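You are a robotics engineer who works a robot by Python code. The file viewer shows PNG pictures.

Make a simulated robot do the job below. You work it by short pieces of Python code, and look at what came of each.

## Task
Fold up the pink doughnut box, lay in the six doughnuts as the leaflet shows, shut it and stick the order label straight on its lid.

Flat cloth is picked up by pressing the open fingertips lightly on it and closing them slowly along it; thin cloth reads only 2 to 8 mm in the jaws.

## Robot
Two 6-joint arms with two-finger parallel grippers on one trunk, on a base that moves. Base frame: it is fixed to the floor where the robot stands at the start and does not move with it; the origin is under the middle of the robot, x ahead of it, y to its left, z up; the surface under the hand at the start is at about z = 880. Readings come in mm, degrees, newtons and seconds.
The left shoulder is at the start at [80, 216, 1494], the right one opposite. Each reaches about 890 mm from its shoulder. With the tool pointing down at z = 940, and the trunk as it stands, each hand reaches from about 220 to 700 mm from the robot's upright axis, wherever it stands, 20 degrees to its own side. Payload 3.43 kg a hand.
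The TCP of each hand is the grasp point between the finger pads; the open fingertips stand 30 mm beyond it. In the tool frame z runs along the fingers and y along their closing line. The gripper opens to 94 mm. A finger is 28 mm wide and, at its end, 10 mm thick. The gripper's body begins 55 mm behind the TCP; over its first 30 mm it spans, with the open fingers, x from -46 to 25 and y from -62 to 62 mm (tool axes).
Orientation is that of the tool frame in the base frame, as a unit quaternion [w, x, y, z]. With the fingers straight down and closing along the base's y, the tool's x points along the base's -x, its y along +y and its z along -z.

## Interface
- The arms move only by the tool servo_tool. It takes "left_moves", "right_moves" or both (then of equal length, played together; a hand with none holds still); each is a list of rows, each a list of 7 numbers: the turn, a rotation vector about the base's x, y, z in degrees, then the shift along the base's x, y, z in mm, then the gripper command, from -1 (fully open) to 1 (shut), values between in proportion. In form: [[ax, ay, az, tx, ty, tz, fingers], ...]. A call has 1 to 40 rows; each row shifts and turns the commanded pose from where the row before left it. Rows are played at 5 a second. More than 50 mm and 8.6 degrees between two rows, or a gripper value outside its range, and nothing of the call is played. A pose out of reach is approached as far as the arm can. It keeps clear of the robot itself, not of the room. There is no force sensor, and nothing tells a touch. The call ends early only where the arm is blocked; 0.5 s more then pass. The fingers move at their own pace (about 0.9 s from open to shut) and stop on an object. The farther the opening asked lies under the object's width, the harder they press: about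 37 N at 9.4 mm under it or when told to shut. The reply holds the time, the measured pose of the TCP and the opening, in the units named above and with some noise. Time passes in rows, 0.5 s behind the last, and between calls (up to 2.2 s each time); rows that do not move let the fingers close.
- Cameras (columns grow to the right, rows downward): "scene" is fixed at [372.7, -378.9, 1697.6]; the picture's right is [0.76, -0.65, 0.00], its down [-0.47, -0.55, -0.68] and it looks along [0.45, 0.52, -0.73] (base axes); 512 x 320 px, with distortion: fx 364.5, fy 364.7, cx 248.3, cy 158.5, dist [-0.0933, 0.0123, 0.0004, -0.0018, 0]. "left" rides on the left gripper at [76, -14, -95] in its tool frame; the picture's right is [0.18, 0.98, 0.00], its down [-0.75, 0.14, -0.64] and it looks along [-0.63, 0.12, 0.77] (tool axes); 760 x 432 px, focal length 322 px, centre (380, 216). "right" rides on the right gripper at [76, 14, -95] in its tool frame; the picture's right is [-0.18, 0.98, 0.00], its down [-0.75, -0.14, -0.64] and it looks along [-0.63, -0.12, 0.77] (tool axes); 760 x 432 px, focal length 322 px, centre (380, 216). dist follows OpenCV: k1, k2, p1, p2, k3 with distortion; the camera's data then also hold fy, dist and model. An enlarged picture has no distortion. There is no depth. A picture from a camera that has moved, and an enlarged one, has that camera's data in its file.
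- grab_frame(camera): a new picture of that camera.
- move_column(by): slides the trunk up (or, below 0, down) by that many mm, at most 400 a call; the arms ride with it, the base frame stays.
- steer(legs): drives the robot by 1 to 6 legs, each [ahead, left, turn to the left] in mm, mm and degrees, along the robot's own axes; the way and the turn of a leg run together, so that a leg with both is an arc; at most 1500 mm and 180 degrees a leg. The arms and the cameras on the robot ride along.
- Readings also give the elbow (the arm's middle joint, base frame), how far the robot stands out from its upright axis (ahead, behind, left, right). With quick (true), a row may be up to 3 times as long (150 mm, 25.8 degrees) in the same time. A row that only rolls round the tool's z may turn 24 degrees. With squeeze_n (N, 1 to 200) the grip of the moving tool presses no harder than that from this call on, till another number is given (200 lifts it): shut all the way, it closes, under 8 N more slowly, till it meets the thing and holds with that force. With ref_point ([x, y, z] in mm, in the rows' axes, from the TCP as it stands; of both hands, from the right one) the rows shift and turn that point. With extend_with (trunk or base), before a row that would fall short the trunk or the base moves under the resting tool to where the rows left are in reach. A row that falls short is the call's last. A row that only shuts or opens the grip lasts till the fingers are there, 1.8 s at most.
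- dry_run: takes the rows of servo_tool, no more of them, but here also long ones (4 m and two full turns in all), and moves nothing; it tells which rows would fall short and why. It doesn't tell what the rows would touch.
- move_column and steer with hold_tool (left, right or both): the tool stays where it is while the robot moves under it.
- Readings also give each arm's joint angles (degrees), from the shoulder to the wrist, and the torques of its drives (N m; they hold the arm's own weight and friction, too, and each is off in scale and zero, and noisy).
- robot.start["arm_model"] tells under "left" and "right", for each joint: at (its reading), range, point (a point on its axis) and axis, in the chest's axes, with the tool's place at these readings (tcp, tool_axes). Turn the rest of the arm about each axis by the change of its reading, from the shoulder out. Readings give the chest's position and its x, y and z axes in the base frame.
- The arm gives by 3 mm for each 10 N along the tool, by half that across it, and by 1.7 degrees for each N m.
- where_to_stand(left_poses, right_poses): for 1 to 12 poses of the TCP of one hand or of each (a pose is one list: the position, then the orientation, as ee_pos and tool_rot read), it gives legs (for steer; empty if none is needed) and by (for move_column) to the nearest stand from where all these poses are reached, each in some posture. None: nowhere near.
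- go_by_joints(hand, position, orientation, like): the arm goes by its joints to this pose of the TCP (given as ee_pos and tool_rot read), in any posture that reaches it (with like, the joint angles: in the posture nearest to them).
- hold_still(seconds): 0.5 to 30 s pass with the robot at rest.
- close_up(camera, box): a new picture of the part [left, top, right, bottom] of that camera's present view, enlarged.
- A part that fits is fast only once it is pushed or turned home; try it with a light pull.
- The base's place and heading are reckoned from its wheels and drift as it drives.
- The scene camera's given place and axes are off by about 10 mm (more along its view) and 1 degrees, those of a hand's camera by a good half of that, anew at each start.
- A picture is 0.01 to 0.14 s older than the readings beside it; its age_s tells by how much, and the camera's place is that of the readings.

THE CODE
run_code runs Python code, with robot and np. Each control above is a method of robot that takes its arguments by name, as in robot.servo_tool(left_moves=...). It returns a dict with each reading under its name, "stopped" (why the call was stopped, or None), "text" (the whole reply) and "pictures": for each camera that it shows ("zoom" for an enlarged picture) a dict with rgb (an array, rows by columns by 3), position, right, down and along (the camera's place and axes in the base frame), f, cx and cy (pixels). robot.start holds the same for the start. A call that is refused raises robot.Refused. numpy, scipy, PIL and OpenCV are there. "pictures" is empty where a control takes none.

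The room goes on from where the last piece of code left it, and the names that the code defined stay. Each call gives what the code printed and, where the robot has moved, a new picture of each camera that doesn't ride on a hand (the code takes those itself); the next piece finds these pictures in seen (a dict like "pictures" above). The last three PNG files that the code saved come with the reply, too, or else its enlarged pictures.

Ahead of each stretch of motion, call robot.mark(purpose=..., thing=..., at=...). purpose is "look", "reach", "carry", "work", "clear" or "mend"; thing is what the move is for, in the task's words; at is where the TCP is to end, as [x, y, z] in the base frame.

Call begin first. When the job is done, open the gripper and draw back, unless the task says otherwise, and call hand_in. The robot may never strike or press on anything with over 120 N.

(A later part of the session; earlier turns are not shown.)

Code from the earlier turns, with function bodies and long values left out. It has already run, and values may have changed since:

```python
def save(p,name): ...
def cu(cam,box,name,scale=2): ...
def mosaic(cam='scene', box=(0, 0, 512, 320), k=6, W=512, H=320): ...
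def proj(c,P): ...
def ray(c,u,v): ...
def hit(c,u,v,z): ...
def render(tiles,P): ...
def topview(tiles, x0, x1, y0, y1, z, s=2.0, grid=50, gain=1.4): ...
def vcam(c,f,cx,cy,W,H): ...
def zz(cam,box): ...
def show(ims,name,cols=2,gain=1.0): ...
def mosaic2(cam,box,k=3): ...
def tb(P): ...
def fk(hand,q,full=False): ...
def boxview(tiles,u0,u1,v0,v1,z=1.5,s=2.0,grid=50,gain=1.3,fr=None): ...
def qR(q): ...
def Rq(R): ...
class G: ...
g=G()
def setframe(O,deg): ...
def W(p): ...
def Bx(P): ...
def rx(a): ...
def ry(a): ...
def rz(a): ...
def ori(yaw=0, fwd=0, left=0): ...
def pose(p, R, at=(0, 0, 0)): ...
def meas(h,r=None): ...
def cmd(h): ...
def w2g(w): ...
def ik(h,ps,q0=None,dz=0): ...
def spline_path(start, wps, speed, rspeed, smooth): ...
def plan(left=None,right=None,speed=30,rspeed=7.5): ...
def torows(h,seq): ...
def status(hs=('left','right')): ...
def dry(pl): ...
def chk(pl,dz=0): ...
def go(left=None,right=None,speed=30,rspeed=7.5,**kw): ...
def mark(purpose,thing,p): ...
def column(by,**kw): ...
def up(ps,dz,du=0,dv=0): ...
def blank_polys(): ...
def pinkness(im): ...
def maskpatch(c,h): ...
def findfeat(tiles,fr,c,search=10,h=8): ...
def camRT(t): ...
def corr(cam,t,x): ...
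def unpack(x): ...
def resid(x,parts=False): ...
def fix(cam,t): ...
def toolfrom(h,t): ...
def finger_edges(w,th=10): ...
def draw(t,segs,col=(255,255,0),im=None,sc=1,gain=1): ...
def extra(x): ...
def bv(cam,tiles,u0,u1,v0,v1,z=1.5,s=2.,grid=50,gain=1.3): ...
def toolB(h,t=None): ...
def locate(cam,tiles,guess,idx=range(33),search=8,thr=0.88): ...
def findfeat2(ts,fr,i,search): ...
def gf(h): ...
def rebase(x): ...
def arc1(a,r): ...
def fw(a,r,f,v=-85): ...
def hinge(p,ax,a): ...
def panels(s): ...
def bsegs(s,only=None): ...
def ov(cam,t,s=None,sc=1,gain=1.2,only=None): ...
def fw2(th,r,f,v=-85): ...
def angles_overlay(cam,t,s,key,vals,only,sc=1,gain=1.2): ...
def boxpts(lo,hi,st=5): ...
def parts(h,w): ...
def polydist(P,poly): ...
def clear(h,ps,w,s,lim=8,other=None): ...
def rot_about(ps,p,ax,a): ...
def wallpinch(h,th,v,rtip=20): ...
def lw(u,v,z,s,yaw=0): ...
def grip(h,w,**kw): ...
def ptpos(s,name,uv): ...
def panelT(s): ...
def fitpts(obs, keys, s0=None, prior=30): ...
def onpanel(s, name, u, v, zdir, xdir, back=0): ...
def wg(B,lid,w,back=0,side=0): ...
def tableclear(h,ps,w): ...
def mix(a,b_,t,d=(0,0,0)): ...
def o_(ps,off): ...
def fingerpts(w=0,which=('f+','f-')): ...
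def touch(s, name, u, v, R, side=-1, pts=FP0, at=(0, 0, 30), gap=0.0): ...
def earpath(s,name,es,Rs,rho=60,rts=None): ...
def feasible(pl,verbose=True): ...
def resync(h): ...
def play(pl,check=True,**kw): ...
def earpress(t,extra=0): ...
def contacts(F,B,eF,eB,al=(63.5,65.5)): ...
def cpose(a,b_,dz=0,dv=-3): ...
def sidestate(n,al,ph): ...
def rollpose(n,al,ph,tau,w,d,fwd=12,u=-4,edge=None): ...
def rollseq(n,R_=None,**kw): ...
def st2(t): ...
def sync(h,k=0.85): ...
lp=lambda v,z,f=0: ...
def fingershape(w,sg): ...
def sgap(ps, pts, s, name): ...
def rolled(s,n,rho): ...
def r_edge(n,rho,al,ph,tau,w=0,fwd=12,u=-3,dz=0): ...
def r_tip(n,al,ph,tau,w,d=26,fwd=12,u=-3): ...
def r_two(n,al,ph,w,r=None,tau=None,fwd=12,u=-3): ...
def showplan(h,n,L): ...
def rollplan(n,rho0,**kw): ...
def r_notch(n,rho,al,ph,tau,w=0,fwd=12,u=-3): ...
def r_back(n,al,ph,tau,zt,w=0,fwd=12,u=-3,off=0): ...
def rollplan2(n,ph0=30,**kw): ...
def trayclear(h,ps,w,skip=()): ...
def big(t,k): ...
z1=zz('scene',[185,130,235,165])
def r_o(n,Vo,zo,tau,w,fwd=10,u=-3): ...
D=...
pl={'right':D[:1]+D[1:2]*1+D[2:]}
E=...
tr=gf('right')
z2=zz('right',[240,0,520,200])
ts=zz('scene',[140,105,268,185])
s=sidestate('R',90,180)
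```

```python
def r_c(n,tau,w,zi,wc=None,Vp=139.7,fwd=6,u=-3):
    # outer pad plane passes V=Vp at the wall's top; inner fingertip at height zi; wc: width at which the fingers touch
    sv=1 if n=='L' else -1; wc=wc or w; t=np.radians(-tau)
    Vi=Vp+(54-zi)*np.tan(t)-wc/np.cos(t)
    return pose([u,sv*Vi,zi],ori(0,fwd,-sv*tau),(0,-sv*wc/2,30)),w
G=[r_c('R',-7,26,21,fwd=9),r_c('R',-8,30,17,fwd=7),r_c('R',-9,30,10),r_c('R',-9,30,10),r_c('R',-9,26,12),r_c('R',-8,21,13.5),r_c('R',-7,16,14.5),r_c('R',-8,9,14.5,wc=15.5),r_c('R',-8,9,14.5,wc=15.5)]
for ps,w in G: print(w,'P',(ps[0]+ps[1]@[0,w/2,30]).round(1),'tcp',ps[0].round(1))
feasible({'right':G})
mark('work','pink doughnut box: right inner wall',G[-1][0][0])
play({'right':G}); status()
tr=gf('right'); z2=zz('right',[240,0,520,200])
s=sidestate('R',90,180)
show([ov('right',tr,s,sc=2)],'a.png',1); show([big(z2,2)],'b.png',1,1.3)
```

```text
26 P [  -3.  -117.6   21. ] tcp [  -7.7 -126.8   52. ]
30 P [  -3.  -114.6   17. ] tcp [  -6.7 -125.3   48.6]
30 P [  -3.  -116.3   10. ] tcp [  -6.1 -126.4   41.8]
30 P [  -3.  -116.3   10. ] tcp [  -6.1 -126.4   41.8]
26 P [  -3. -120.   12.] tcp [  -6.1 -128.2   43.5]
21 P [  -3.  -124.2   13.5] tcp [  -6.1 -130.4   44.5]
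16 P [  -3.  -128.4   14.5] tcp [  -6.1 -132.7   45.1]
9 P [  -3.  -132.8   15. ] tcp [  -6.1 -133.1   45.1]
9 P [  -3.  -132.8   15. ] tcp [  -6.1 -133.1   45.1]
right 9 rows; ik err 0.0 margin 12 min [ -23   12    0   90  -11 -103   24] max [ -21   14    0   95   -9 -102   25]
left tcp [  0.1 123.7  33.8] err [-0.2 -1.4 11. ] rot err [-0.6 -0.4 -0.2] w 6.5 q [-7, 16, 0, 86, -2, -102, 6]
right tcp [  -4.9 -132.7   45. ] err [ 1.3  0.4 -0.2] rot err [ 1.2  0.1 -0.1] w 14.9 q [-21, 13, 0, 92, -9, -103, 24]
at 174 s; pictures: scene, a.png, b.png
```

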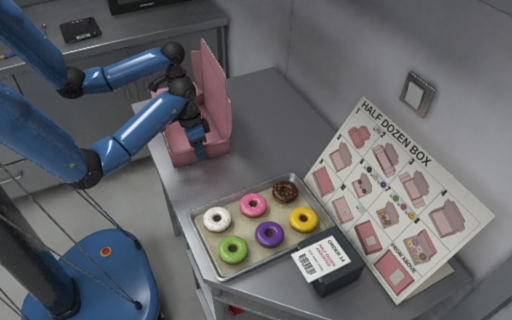

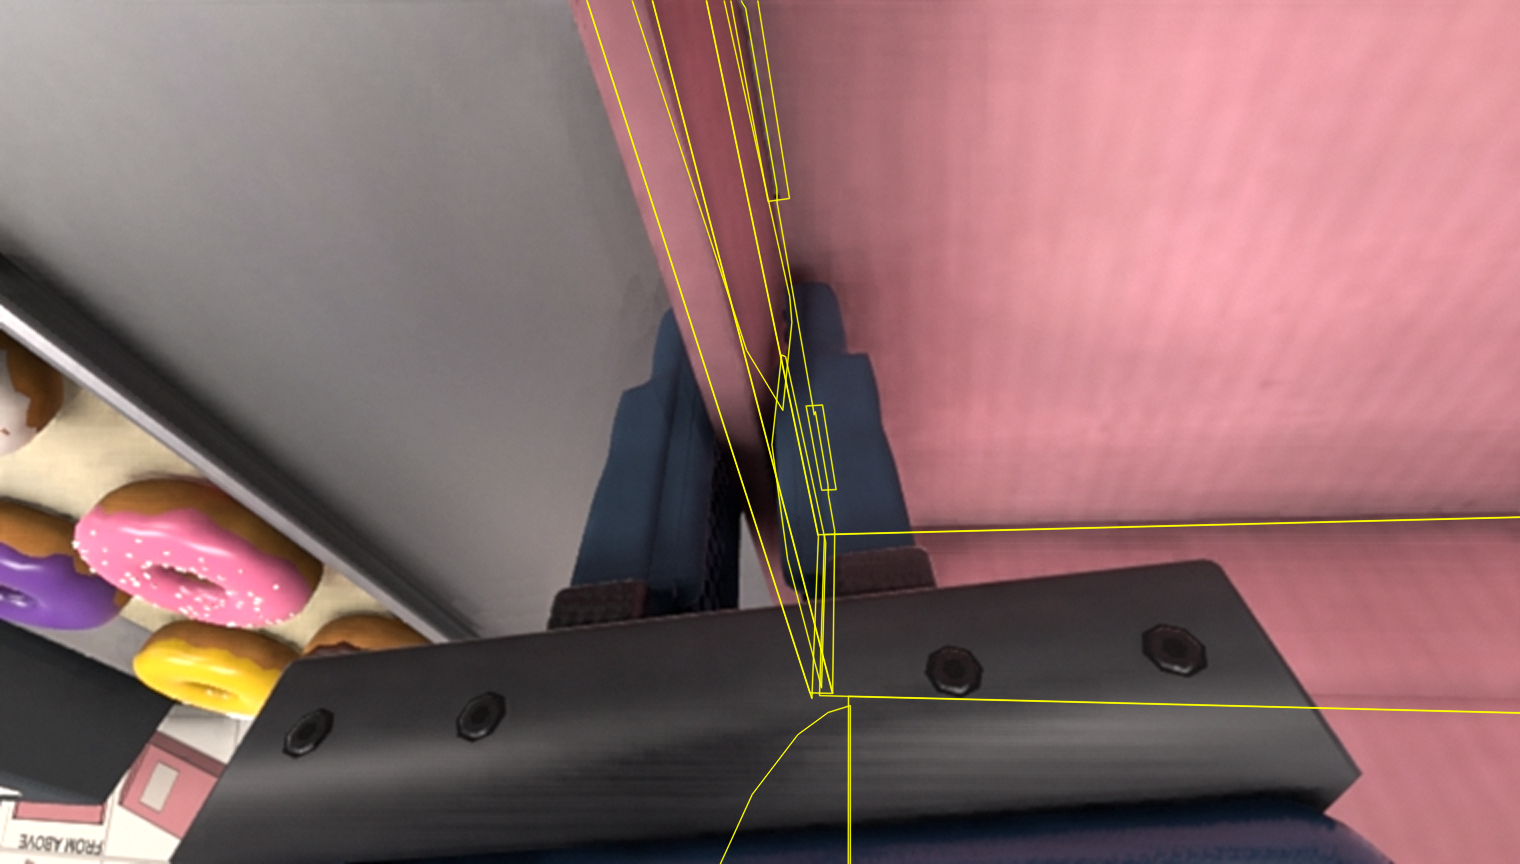

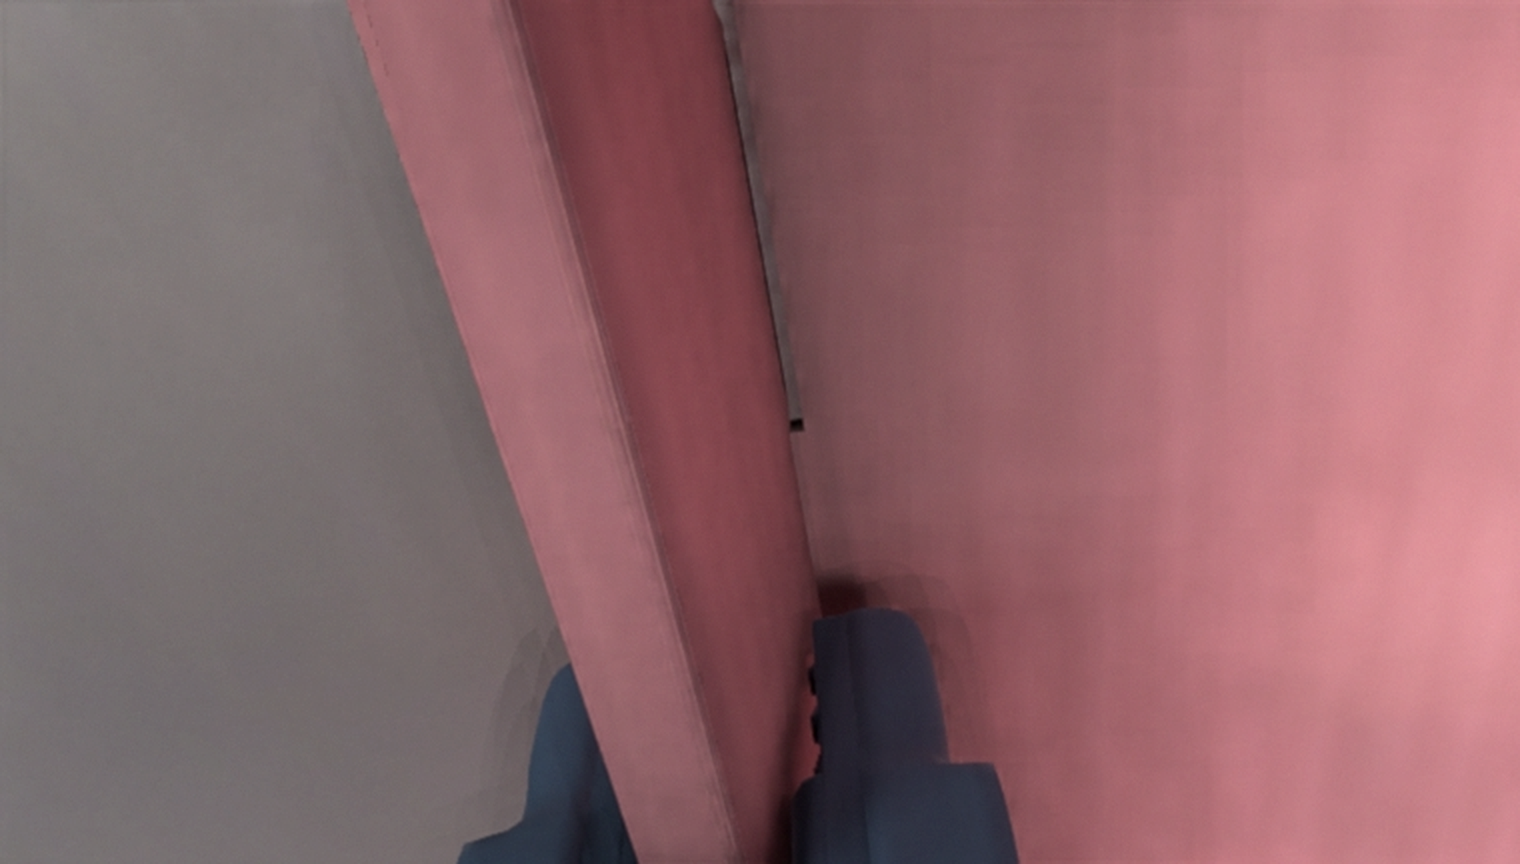

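```python
z2=zz('right',[340,0,440,110]); show([big(z2,2)],'a.png',1,1.6)
tl=gf('left'); show([big(tl,2)],'b.png',1,1.2)
```

```text
at 174 s; pictures: a.png, b.png
```

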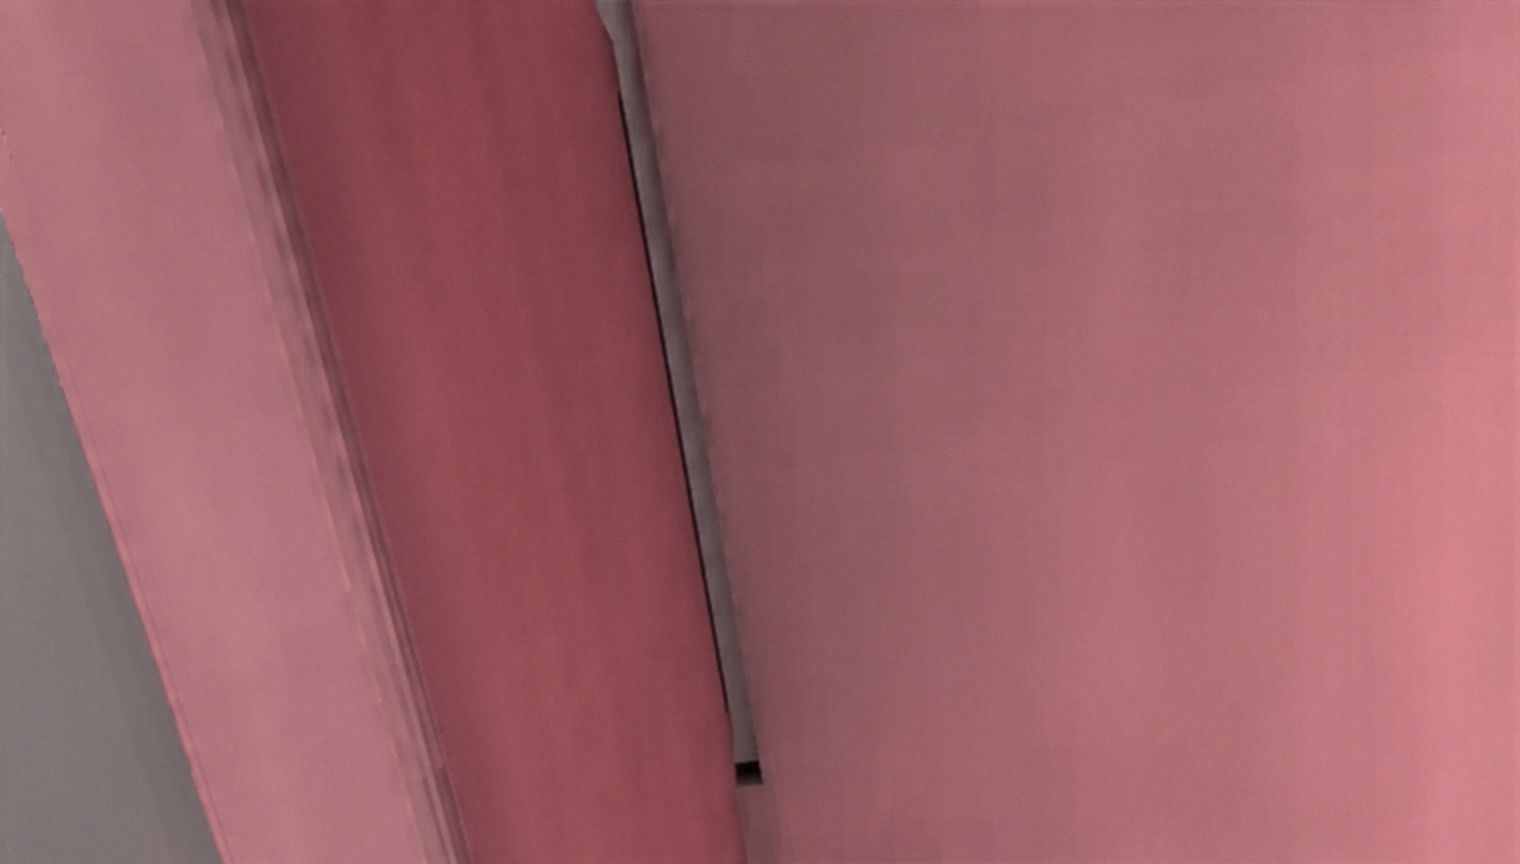

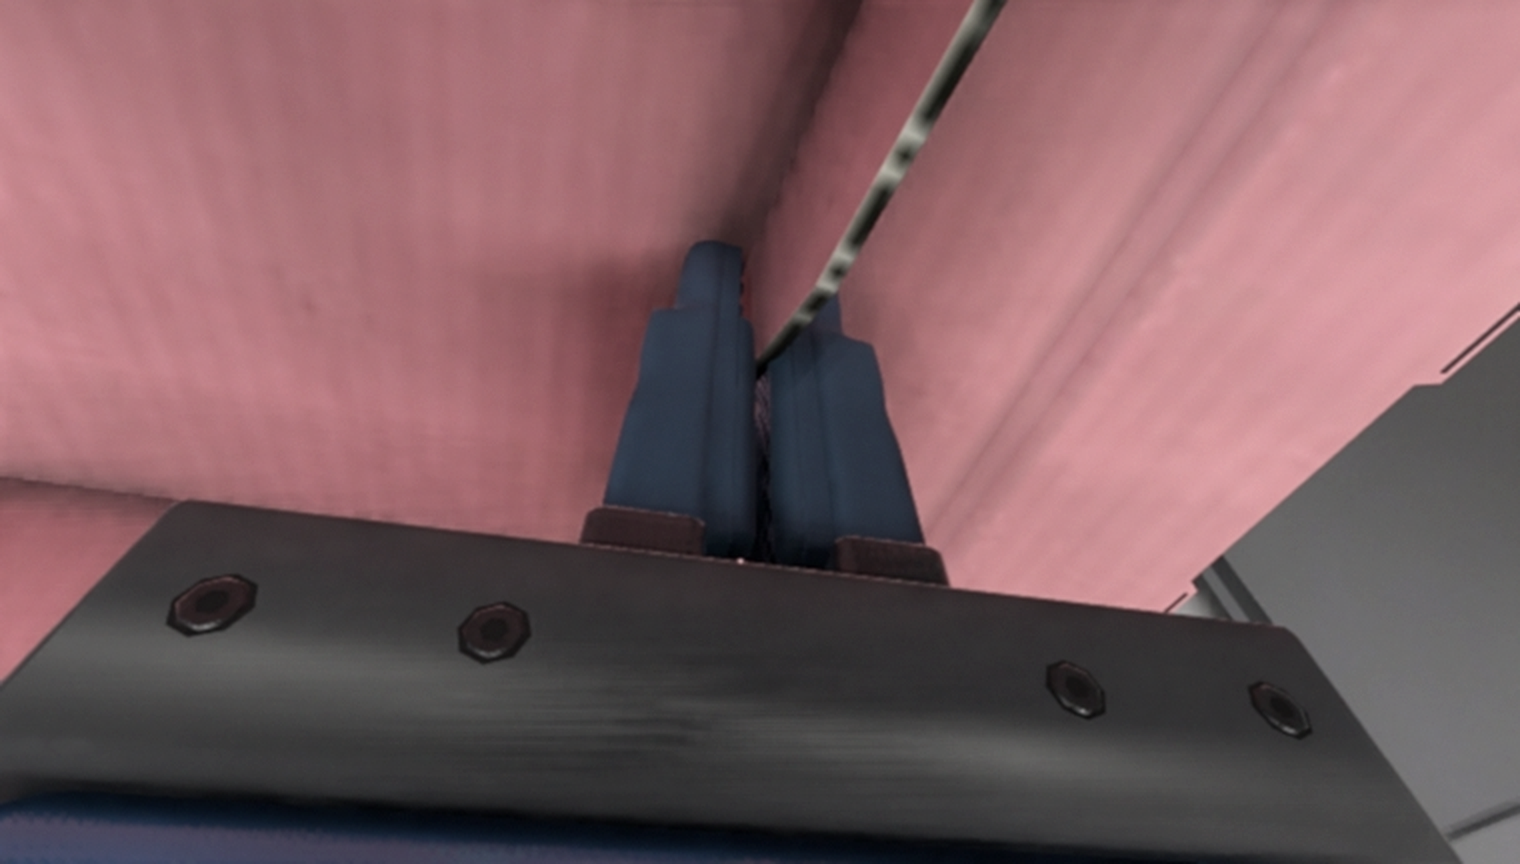

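```python
g.s.update(sR=90,tR=90,iR=90,eFR=90,eBR=90,eFL=77,eBL=77)
s0=dict(g.s)
l=cmd('left'); lm=meas('left')
es=[77,95,115,135,155,166,172]
PF=earpath(s0,'eFL',es,[ori(0,f,0) for f in (12,11,9,7,5,4,4)],rho=55,rts=[24]*7)
stF=up(PF[0],0,0,6)
way=[(up(l,12),16,12),(up(l,40,0,3),18,24),(pose([-8,138,64],ori(0,8,0),(0,0,30)),8),(pose([-34,166,62],ori(0,12,0),(0,0,30)),0),(up(stF,12),0),(stF,0,14)]
pl=plan(left=way,speed=26,rspeed=8); feasible(pl)
for ps,w in pl['left']: print((ps[0]+ps[1]@[0,0,30]).round(),round(w), clear('left',ps,w,s0,8))
feasible({'left':[(p,0) for p in PF]})
for p,e in zip(PF,es): print(e,(p[0]+p[1]@[0,0,30]).round(1),clear('left',p,0,{**s0,'eFL':e},6,other=('right',meas('right'),15)))
RBL=[ori(0,f,0) for f in (25,25,25,27,29,30,30)]
PB=earpath(s0,'eBL',es,RBL,rho=55,rts=[22]*7); feasible({'left':[(p,0) for p in PB]})
for p,e in zip(PB,es): print(e,(p[0]+p[1]@[0,0,30]).round(1),clear('left',p,0,{**s0,'eBL':e},12,other=('right',meas('right'),15)))
show([ov('left',tl,{**s0,'eFL':98,'eBL':92},sc=2)],'a.png',1)
```

```text
left 7 rows; ik err 0.0 margin 7 min [  -7    3    0   86   -3 -108   -6] max [  1  17   0 110   1 -98   6]
[  0. 127.   5.] 16 ['f+~base 3', 'f+~eFL 1', 'f+~eBL -0', 'f+~sL 3', 'f+~table 5', 'f-~base 1', 'f-~table 4']
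[  0. 129.  28.] 18 ['f+~eFL 2', 'f+~eBL 0']
[ -5. 135.  51.] 12 ['f+~eFL 5']
[-15. 146.  63.] 6 []
[-32. 164.  62.] 1 []
[-39. 169.  41.] 0 []
[-40. 169.  26.] 0 ['f-~eFL 6']
left 7 rows; ik err 0.0 margin 9 min [ -12    3    0  102    0 -106   -5] max [  0   7   0 107   1 -98   7]
77 [-40.  163.1  25.5] ['f-~eFL 0', 'hands 163']
95 [-33.1 146.1  25.6] ['f-~eFL 0', 'hands 144']
115 [-29.9 130.6  25.6] ['f-~eFL 0', 'hands 127']
135 [-33.1 111.6  25.6] ['f-~eFL 0', 'hands 108']
155 [-45.2  93.   25.5] ['f-~eFL 0', 'hands 90']
166 [-55.7  84.7  25.4] ['f+~eFL 3', 'f-~eFL 0', 'hands 83']
172 [-62.1  81.3  25.4] ['f+~eFL 2', 'f-~eFL 0', 'hands 82']
left 7 rows; ik err 0.0 margin 34 min [-12   5   0  95  -3 -81  -5] max [  0   8   0 100   2 -74   7]
77 [ 40.8 166.3  23.7] ['f-~eBL 0', 'hands 161']
95 [ 33.3 144.8  23.8] ['f-~eBL 0', 'hands 141']
115 [ 32.5 125.2  23.8] ['f+~eBL 11', 'f-~eBL 0', 'hands 122']
135 [ 38.6 106.2  23.7] ['f+~eBL 7', 'f-~eBL 0', 'hands 103']
155 [51.3 90.1 23.6] ['f+~eBL 4', 'f-~eBL 0', 'hands 87']
166 [61.3 83.3 23.5] ['f+~eBL 2', 'f-~eBL 0', 'hands 79']
172 [67.4 80.6 23.4] ['f+~B 9', 'f+~eBL 1', 'f-~B 9', 'f-~eBL 0', 'hands 76']
at 174 s; pictures: a.png
```

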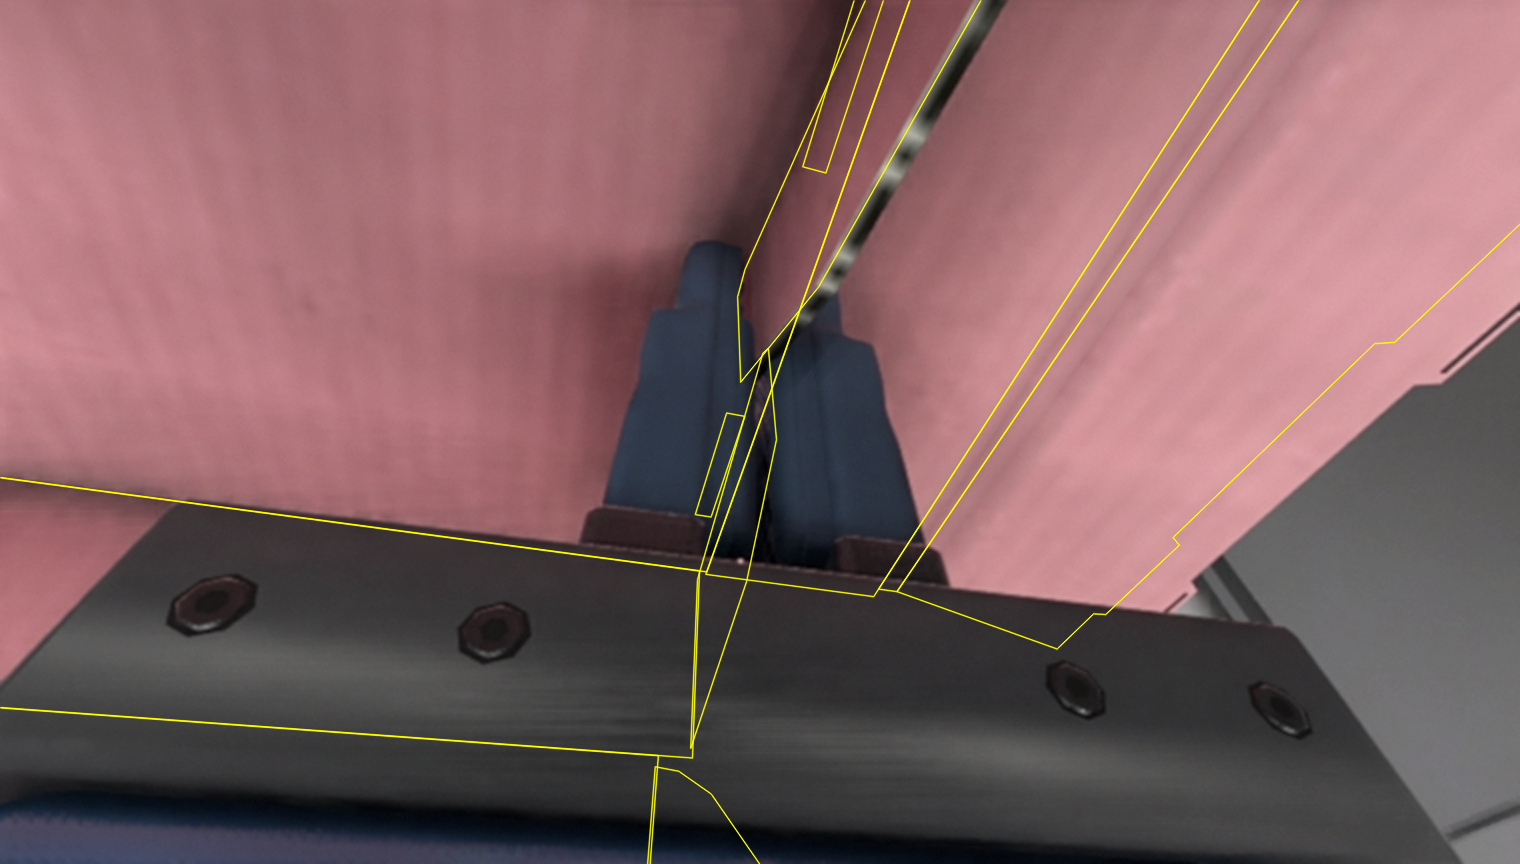

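```python
c=cmd('right')
mark('clear','pink doughnut box: left ears',way[2][0][0])
play({'right':[(up(c,-3.5),9)]})
go(left=[(up(l,11),16,12),(up(l,40,0,3),18,24),(pose([-6,142,68],ori(0,9,0),(0,0,30)),10)],speed=26); status()
tl=gf('left'); ts=zz('scene',[135,75,263,175]); z2=zz('right',[340,0,440,110])
show([ov('left',tl,s0,sc=2)],'a.png',1); show([ov('scene',ts,s0,sc=3)],'b.png',1); show([z2],'c.png',1,1.6)
```

```text
left tcp [-11.8 141.6  96.9] err [-1.1 -0.4 -0.8] rot err [-0.   0.   0.2] w 10.6 q [-3, 11, 0, 104, 0, -107, -2]
left tcp [-11.8 141.6  96.9] err [-1.1 -0.4 -0.8] rot err [-0.   0.   0.2] w 10.6 q [-3, 11, 0, 104, 0, -107, -2]
right tcp [  -1.7 -130.5   45.2] err [4.4 2.6 3.5] rot err [1.3 0.1 0.2] w 14.9 q [-21, 14, 0, 92, -9, -103, 24]
at 176 s; pictures: scene, a.png, b.png, c.png
```

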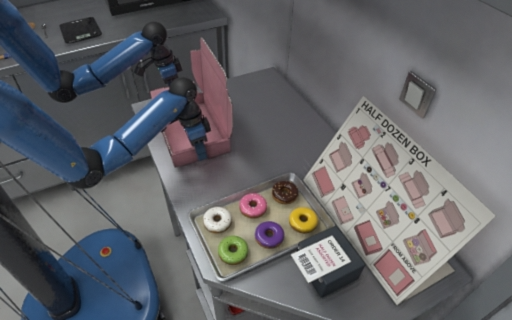

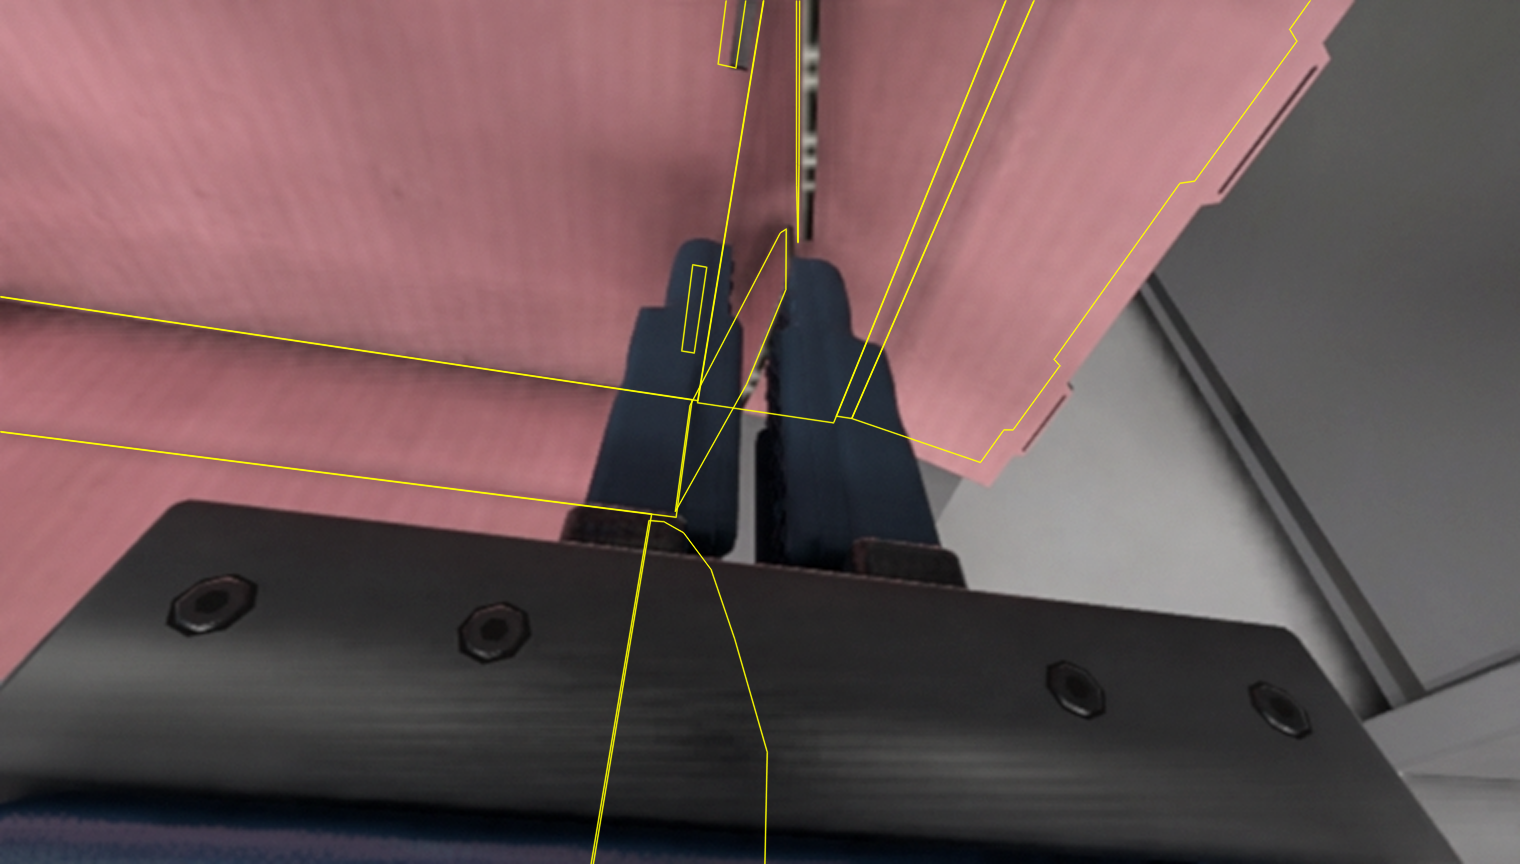

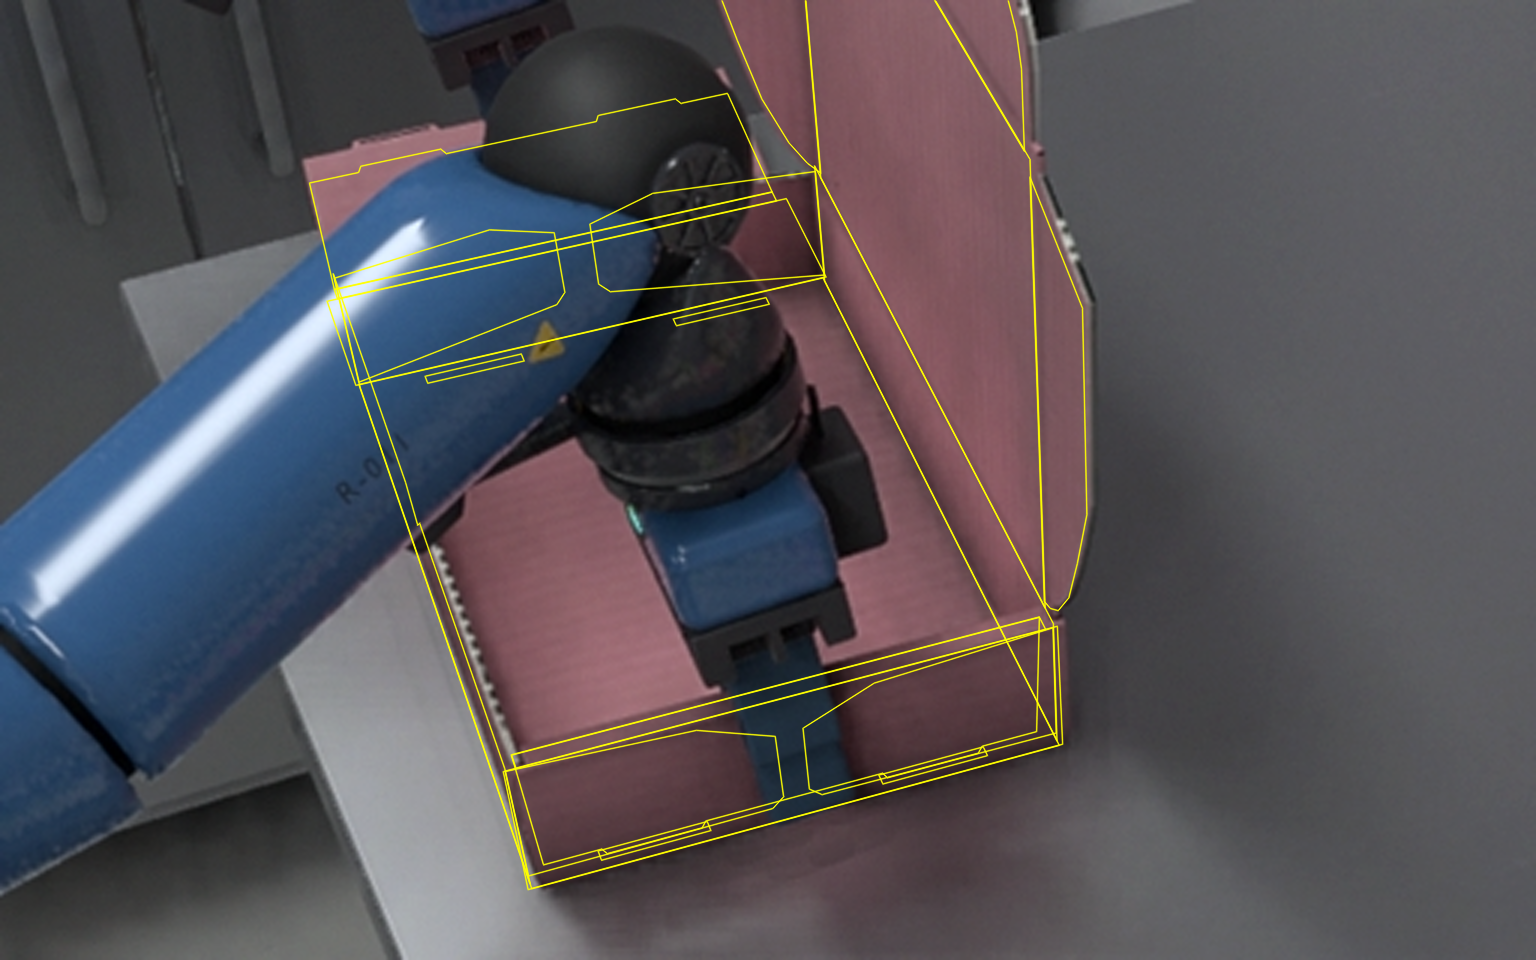

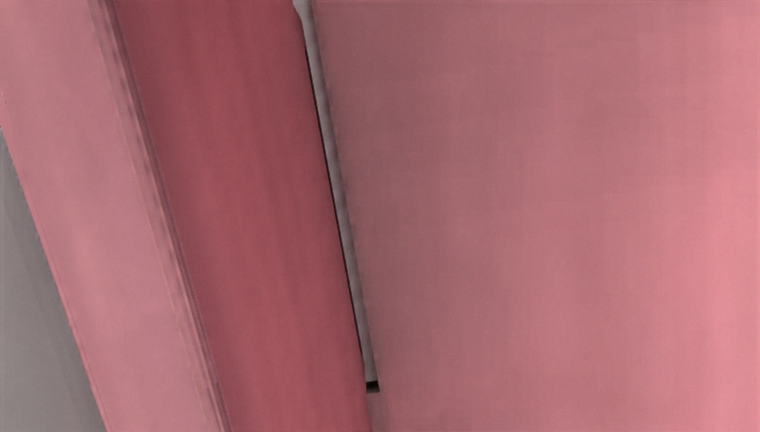

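```python
c=cmd('right'); mark('work','pink doughnut box: right wall lock check',c[0])
play({'right':[(up(c,1),25),(up(c,1),25)]}); status()
tl=gf('left'); ts=zz('scene',[135,75,263,175]); z2=zz('right',[340,0,440,110])
show([ov('left',tl,s0,sc=2)],'a.png',1); show([ov('scene',ts,s0,sc=3)],'b.png',1); show([big(z2,2)],'c.png',1,1.6)
```

```text
left tcp [-10.4 140.8  95.8] err [ 0.3 -1.2 -1.9] rot err [-0.   0.2  0.2] w 10.6 q [-3, 11, 0, 104, 0, -107, -2]
right tcp [  -4.  -131.5   43.7] err [2.2 1.6 1. ] rot err [ 0.   0.1 -0.3] w 25.2 q [-22, 13, 0, 92, -10, -103, 24]
at 178 s; pictures: scene, a.png, b.png, c.png
```

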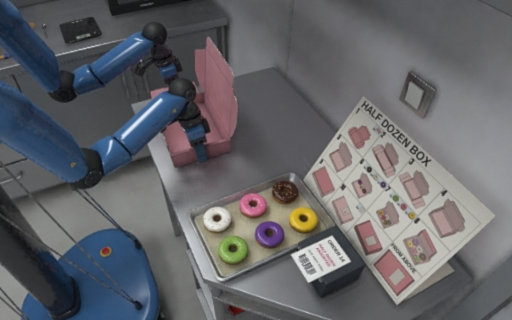

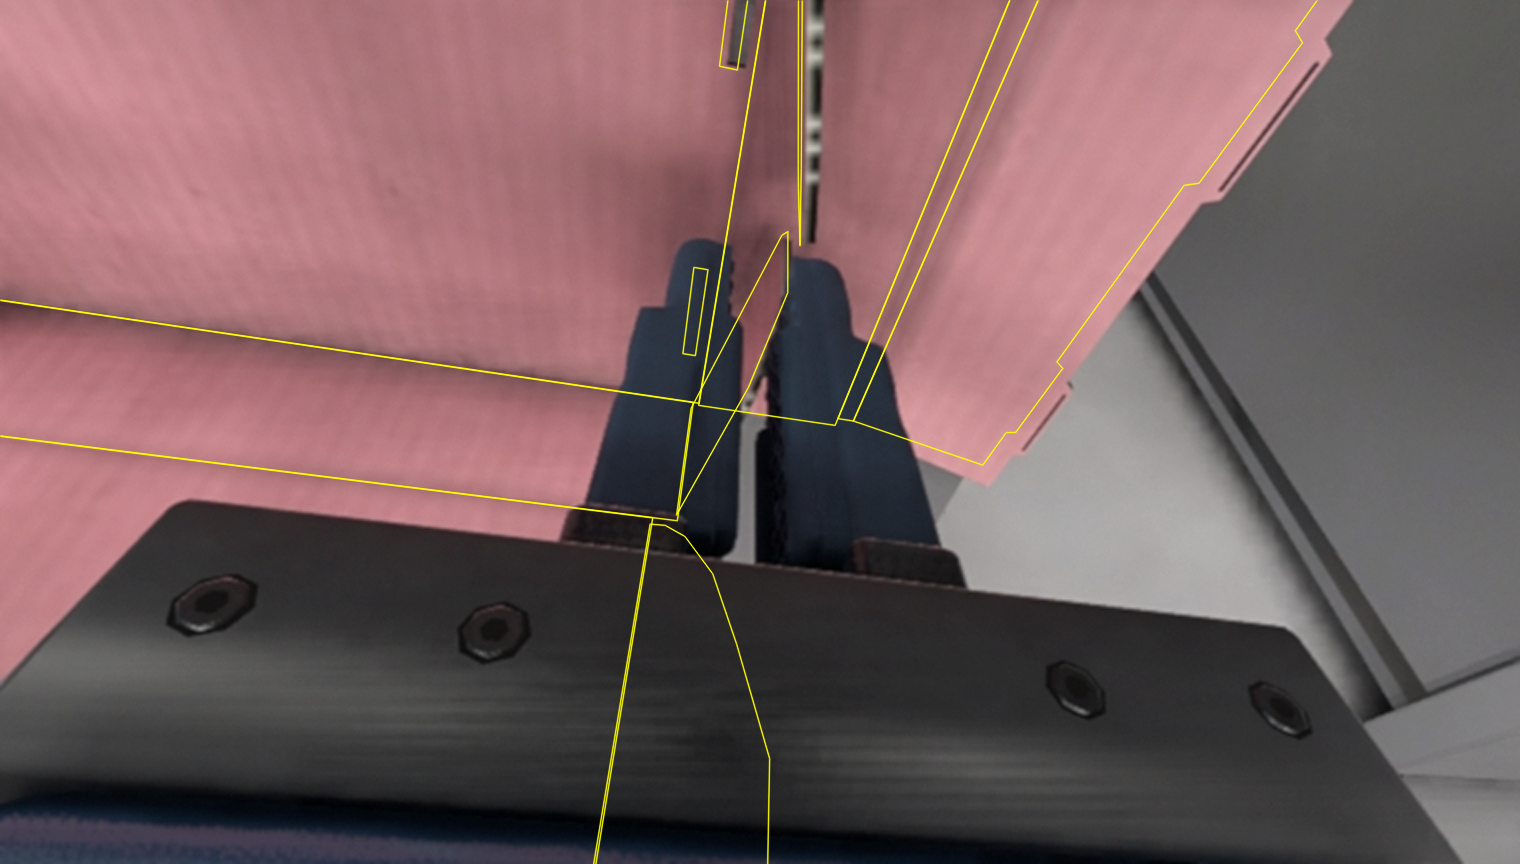

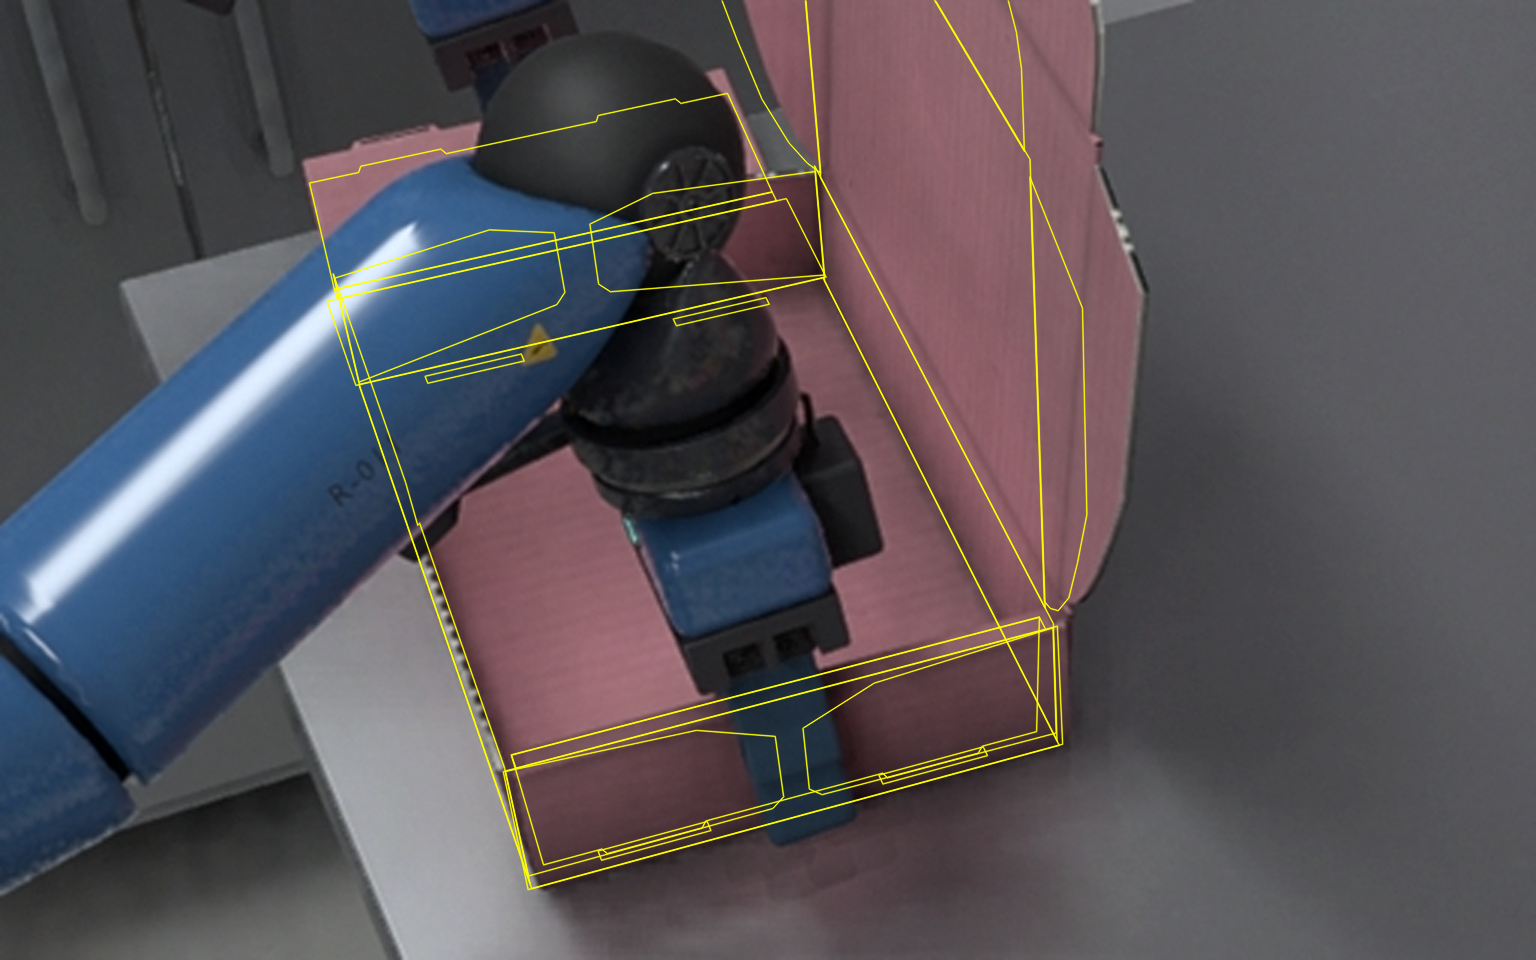

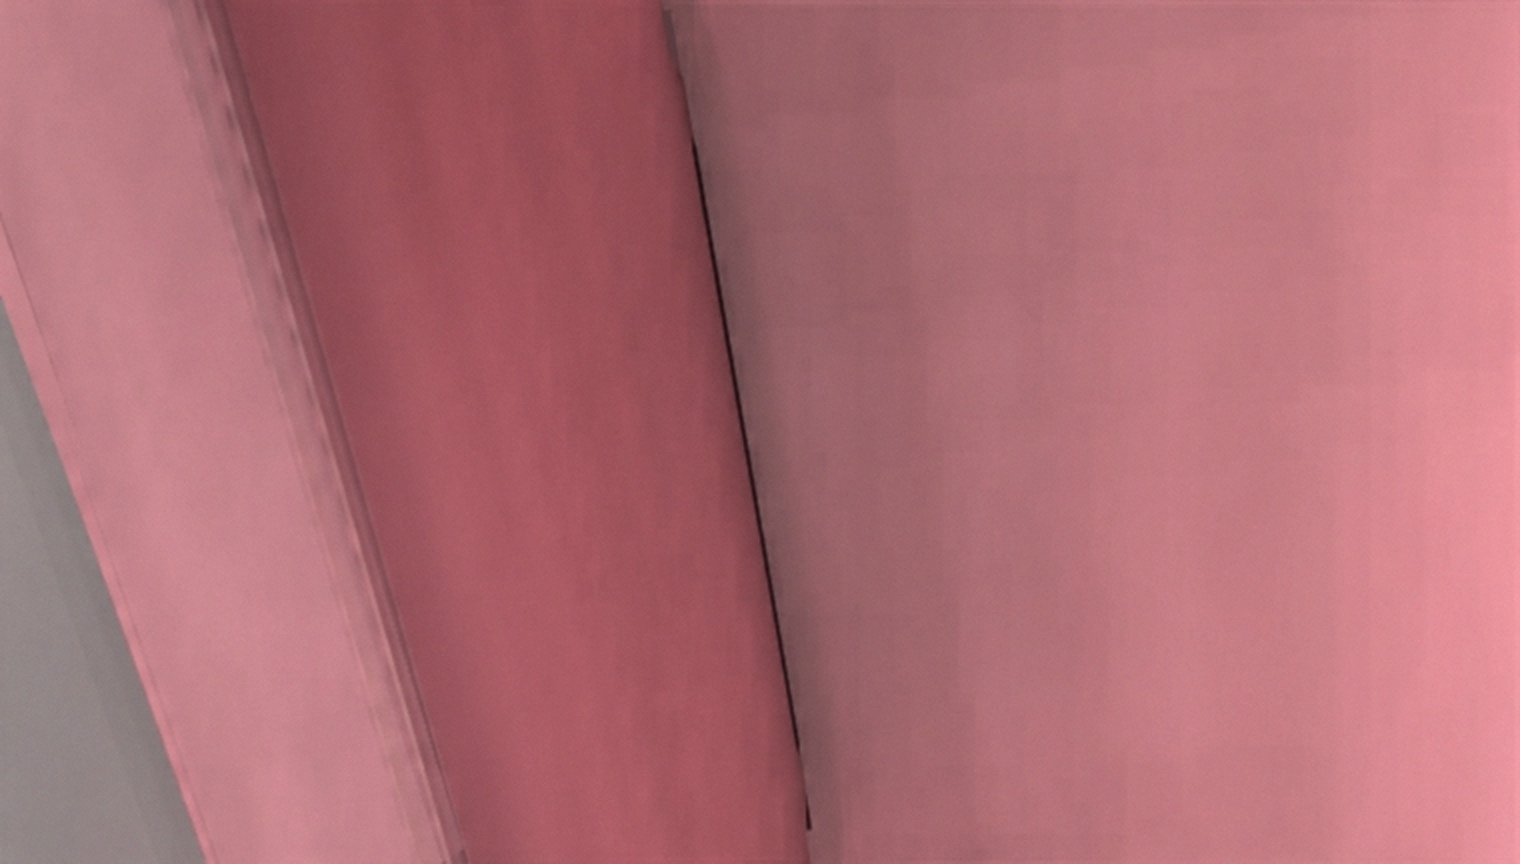

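```python
z2=zz('right',[280,90,480,230]); z3=zz('scene',[178,30,258,80]); z4=zz('left',[330,0,470,140])
show([big(z2,2)],'a.png',1,1.5); show([big(z3,3)],'b.png',1,1.4); show([big(z4,2)],'c.png',1,1.4)
```

```text
at 178 s; pictures: a.png, b.png, c.png
```

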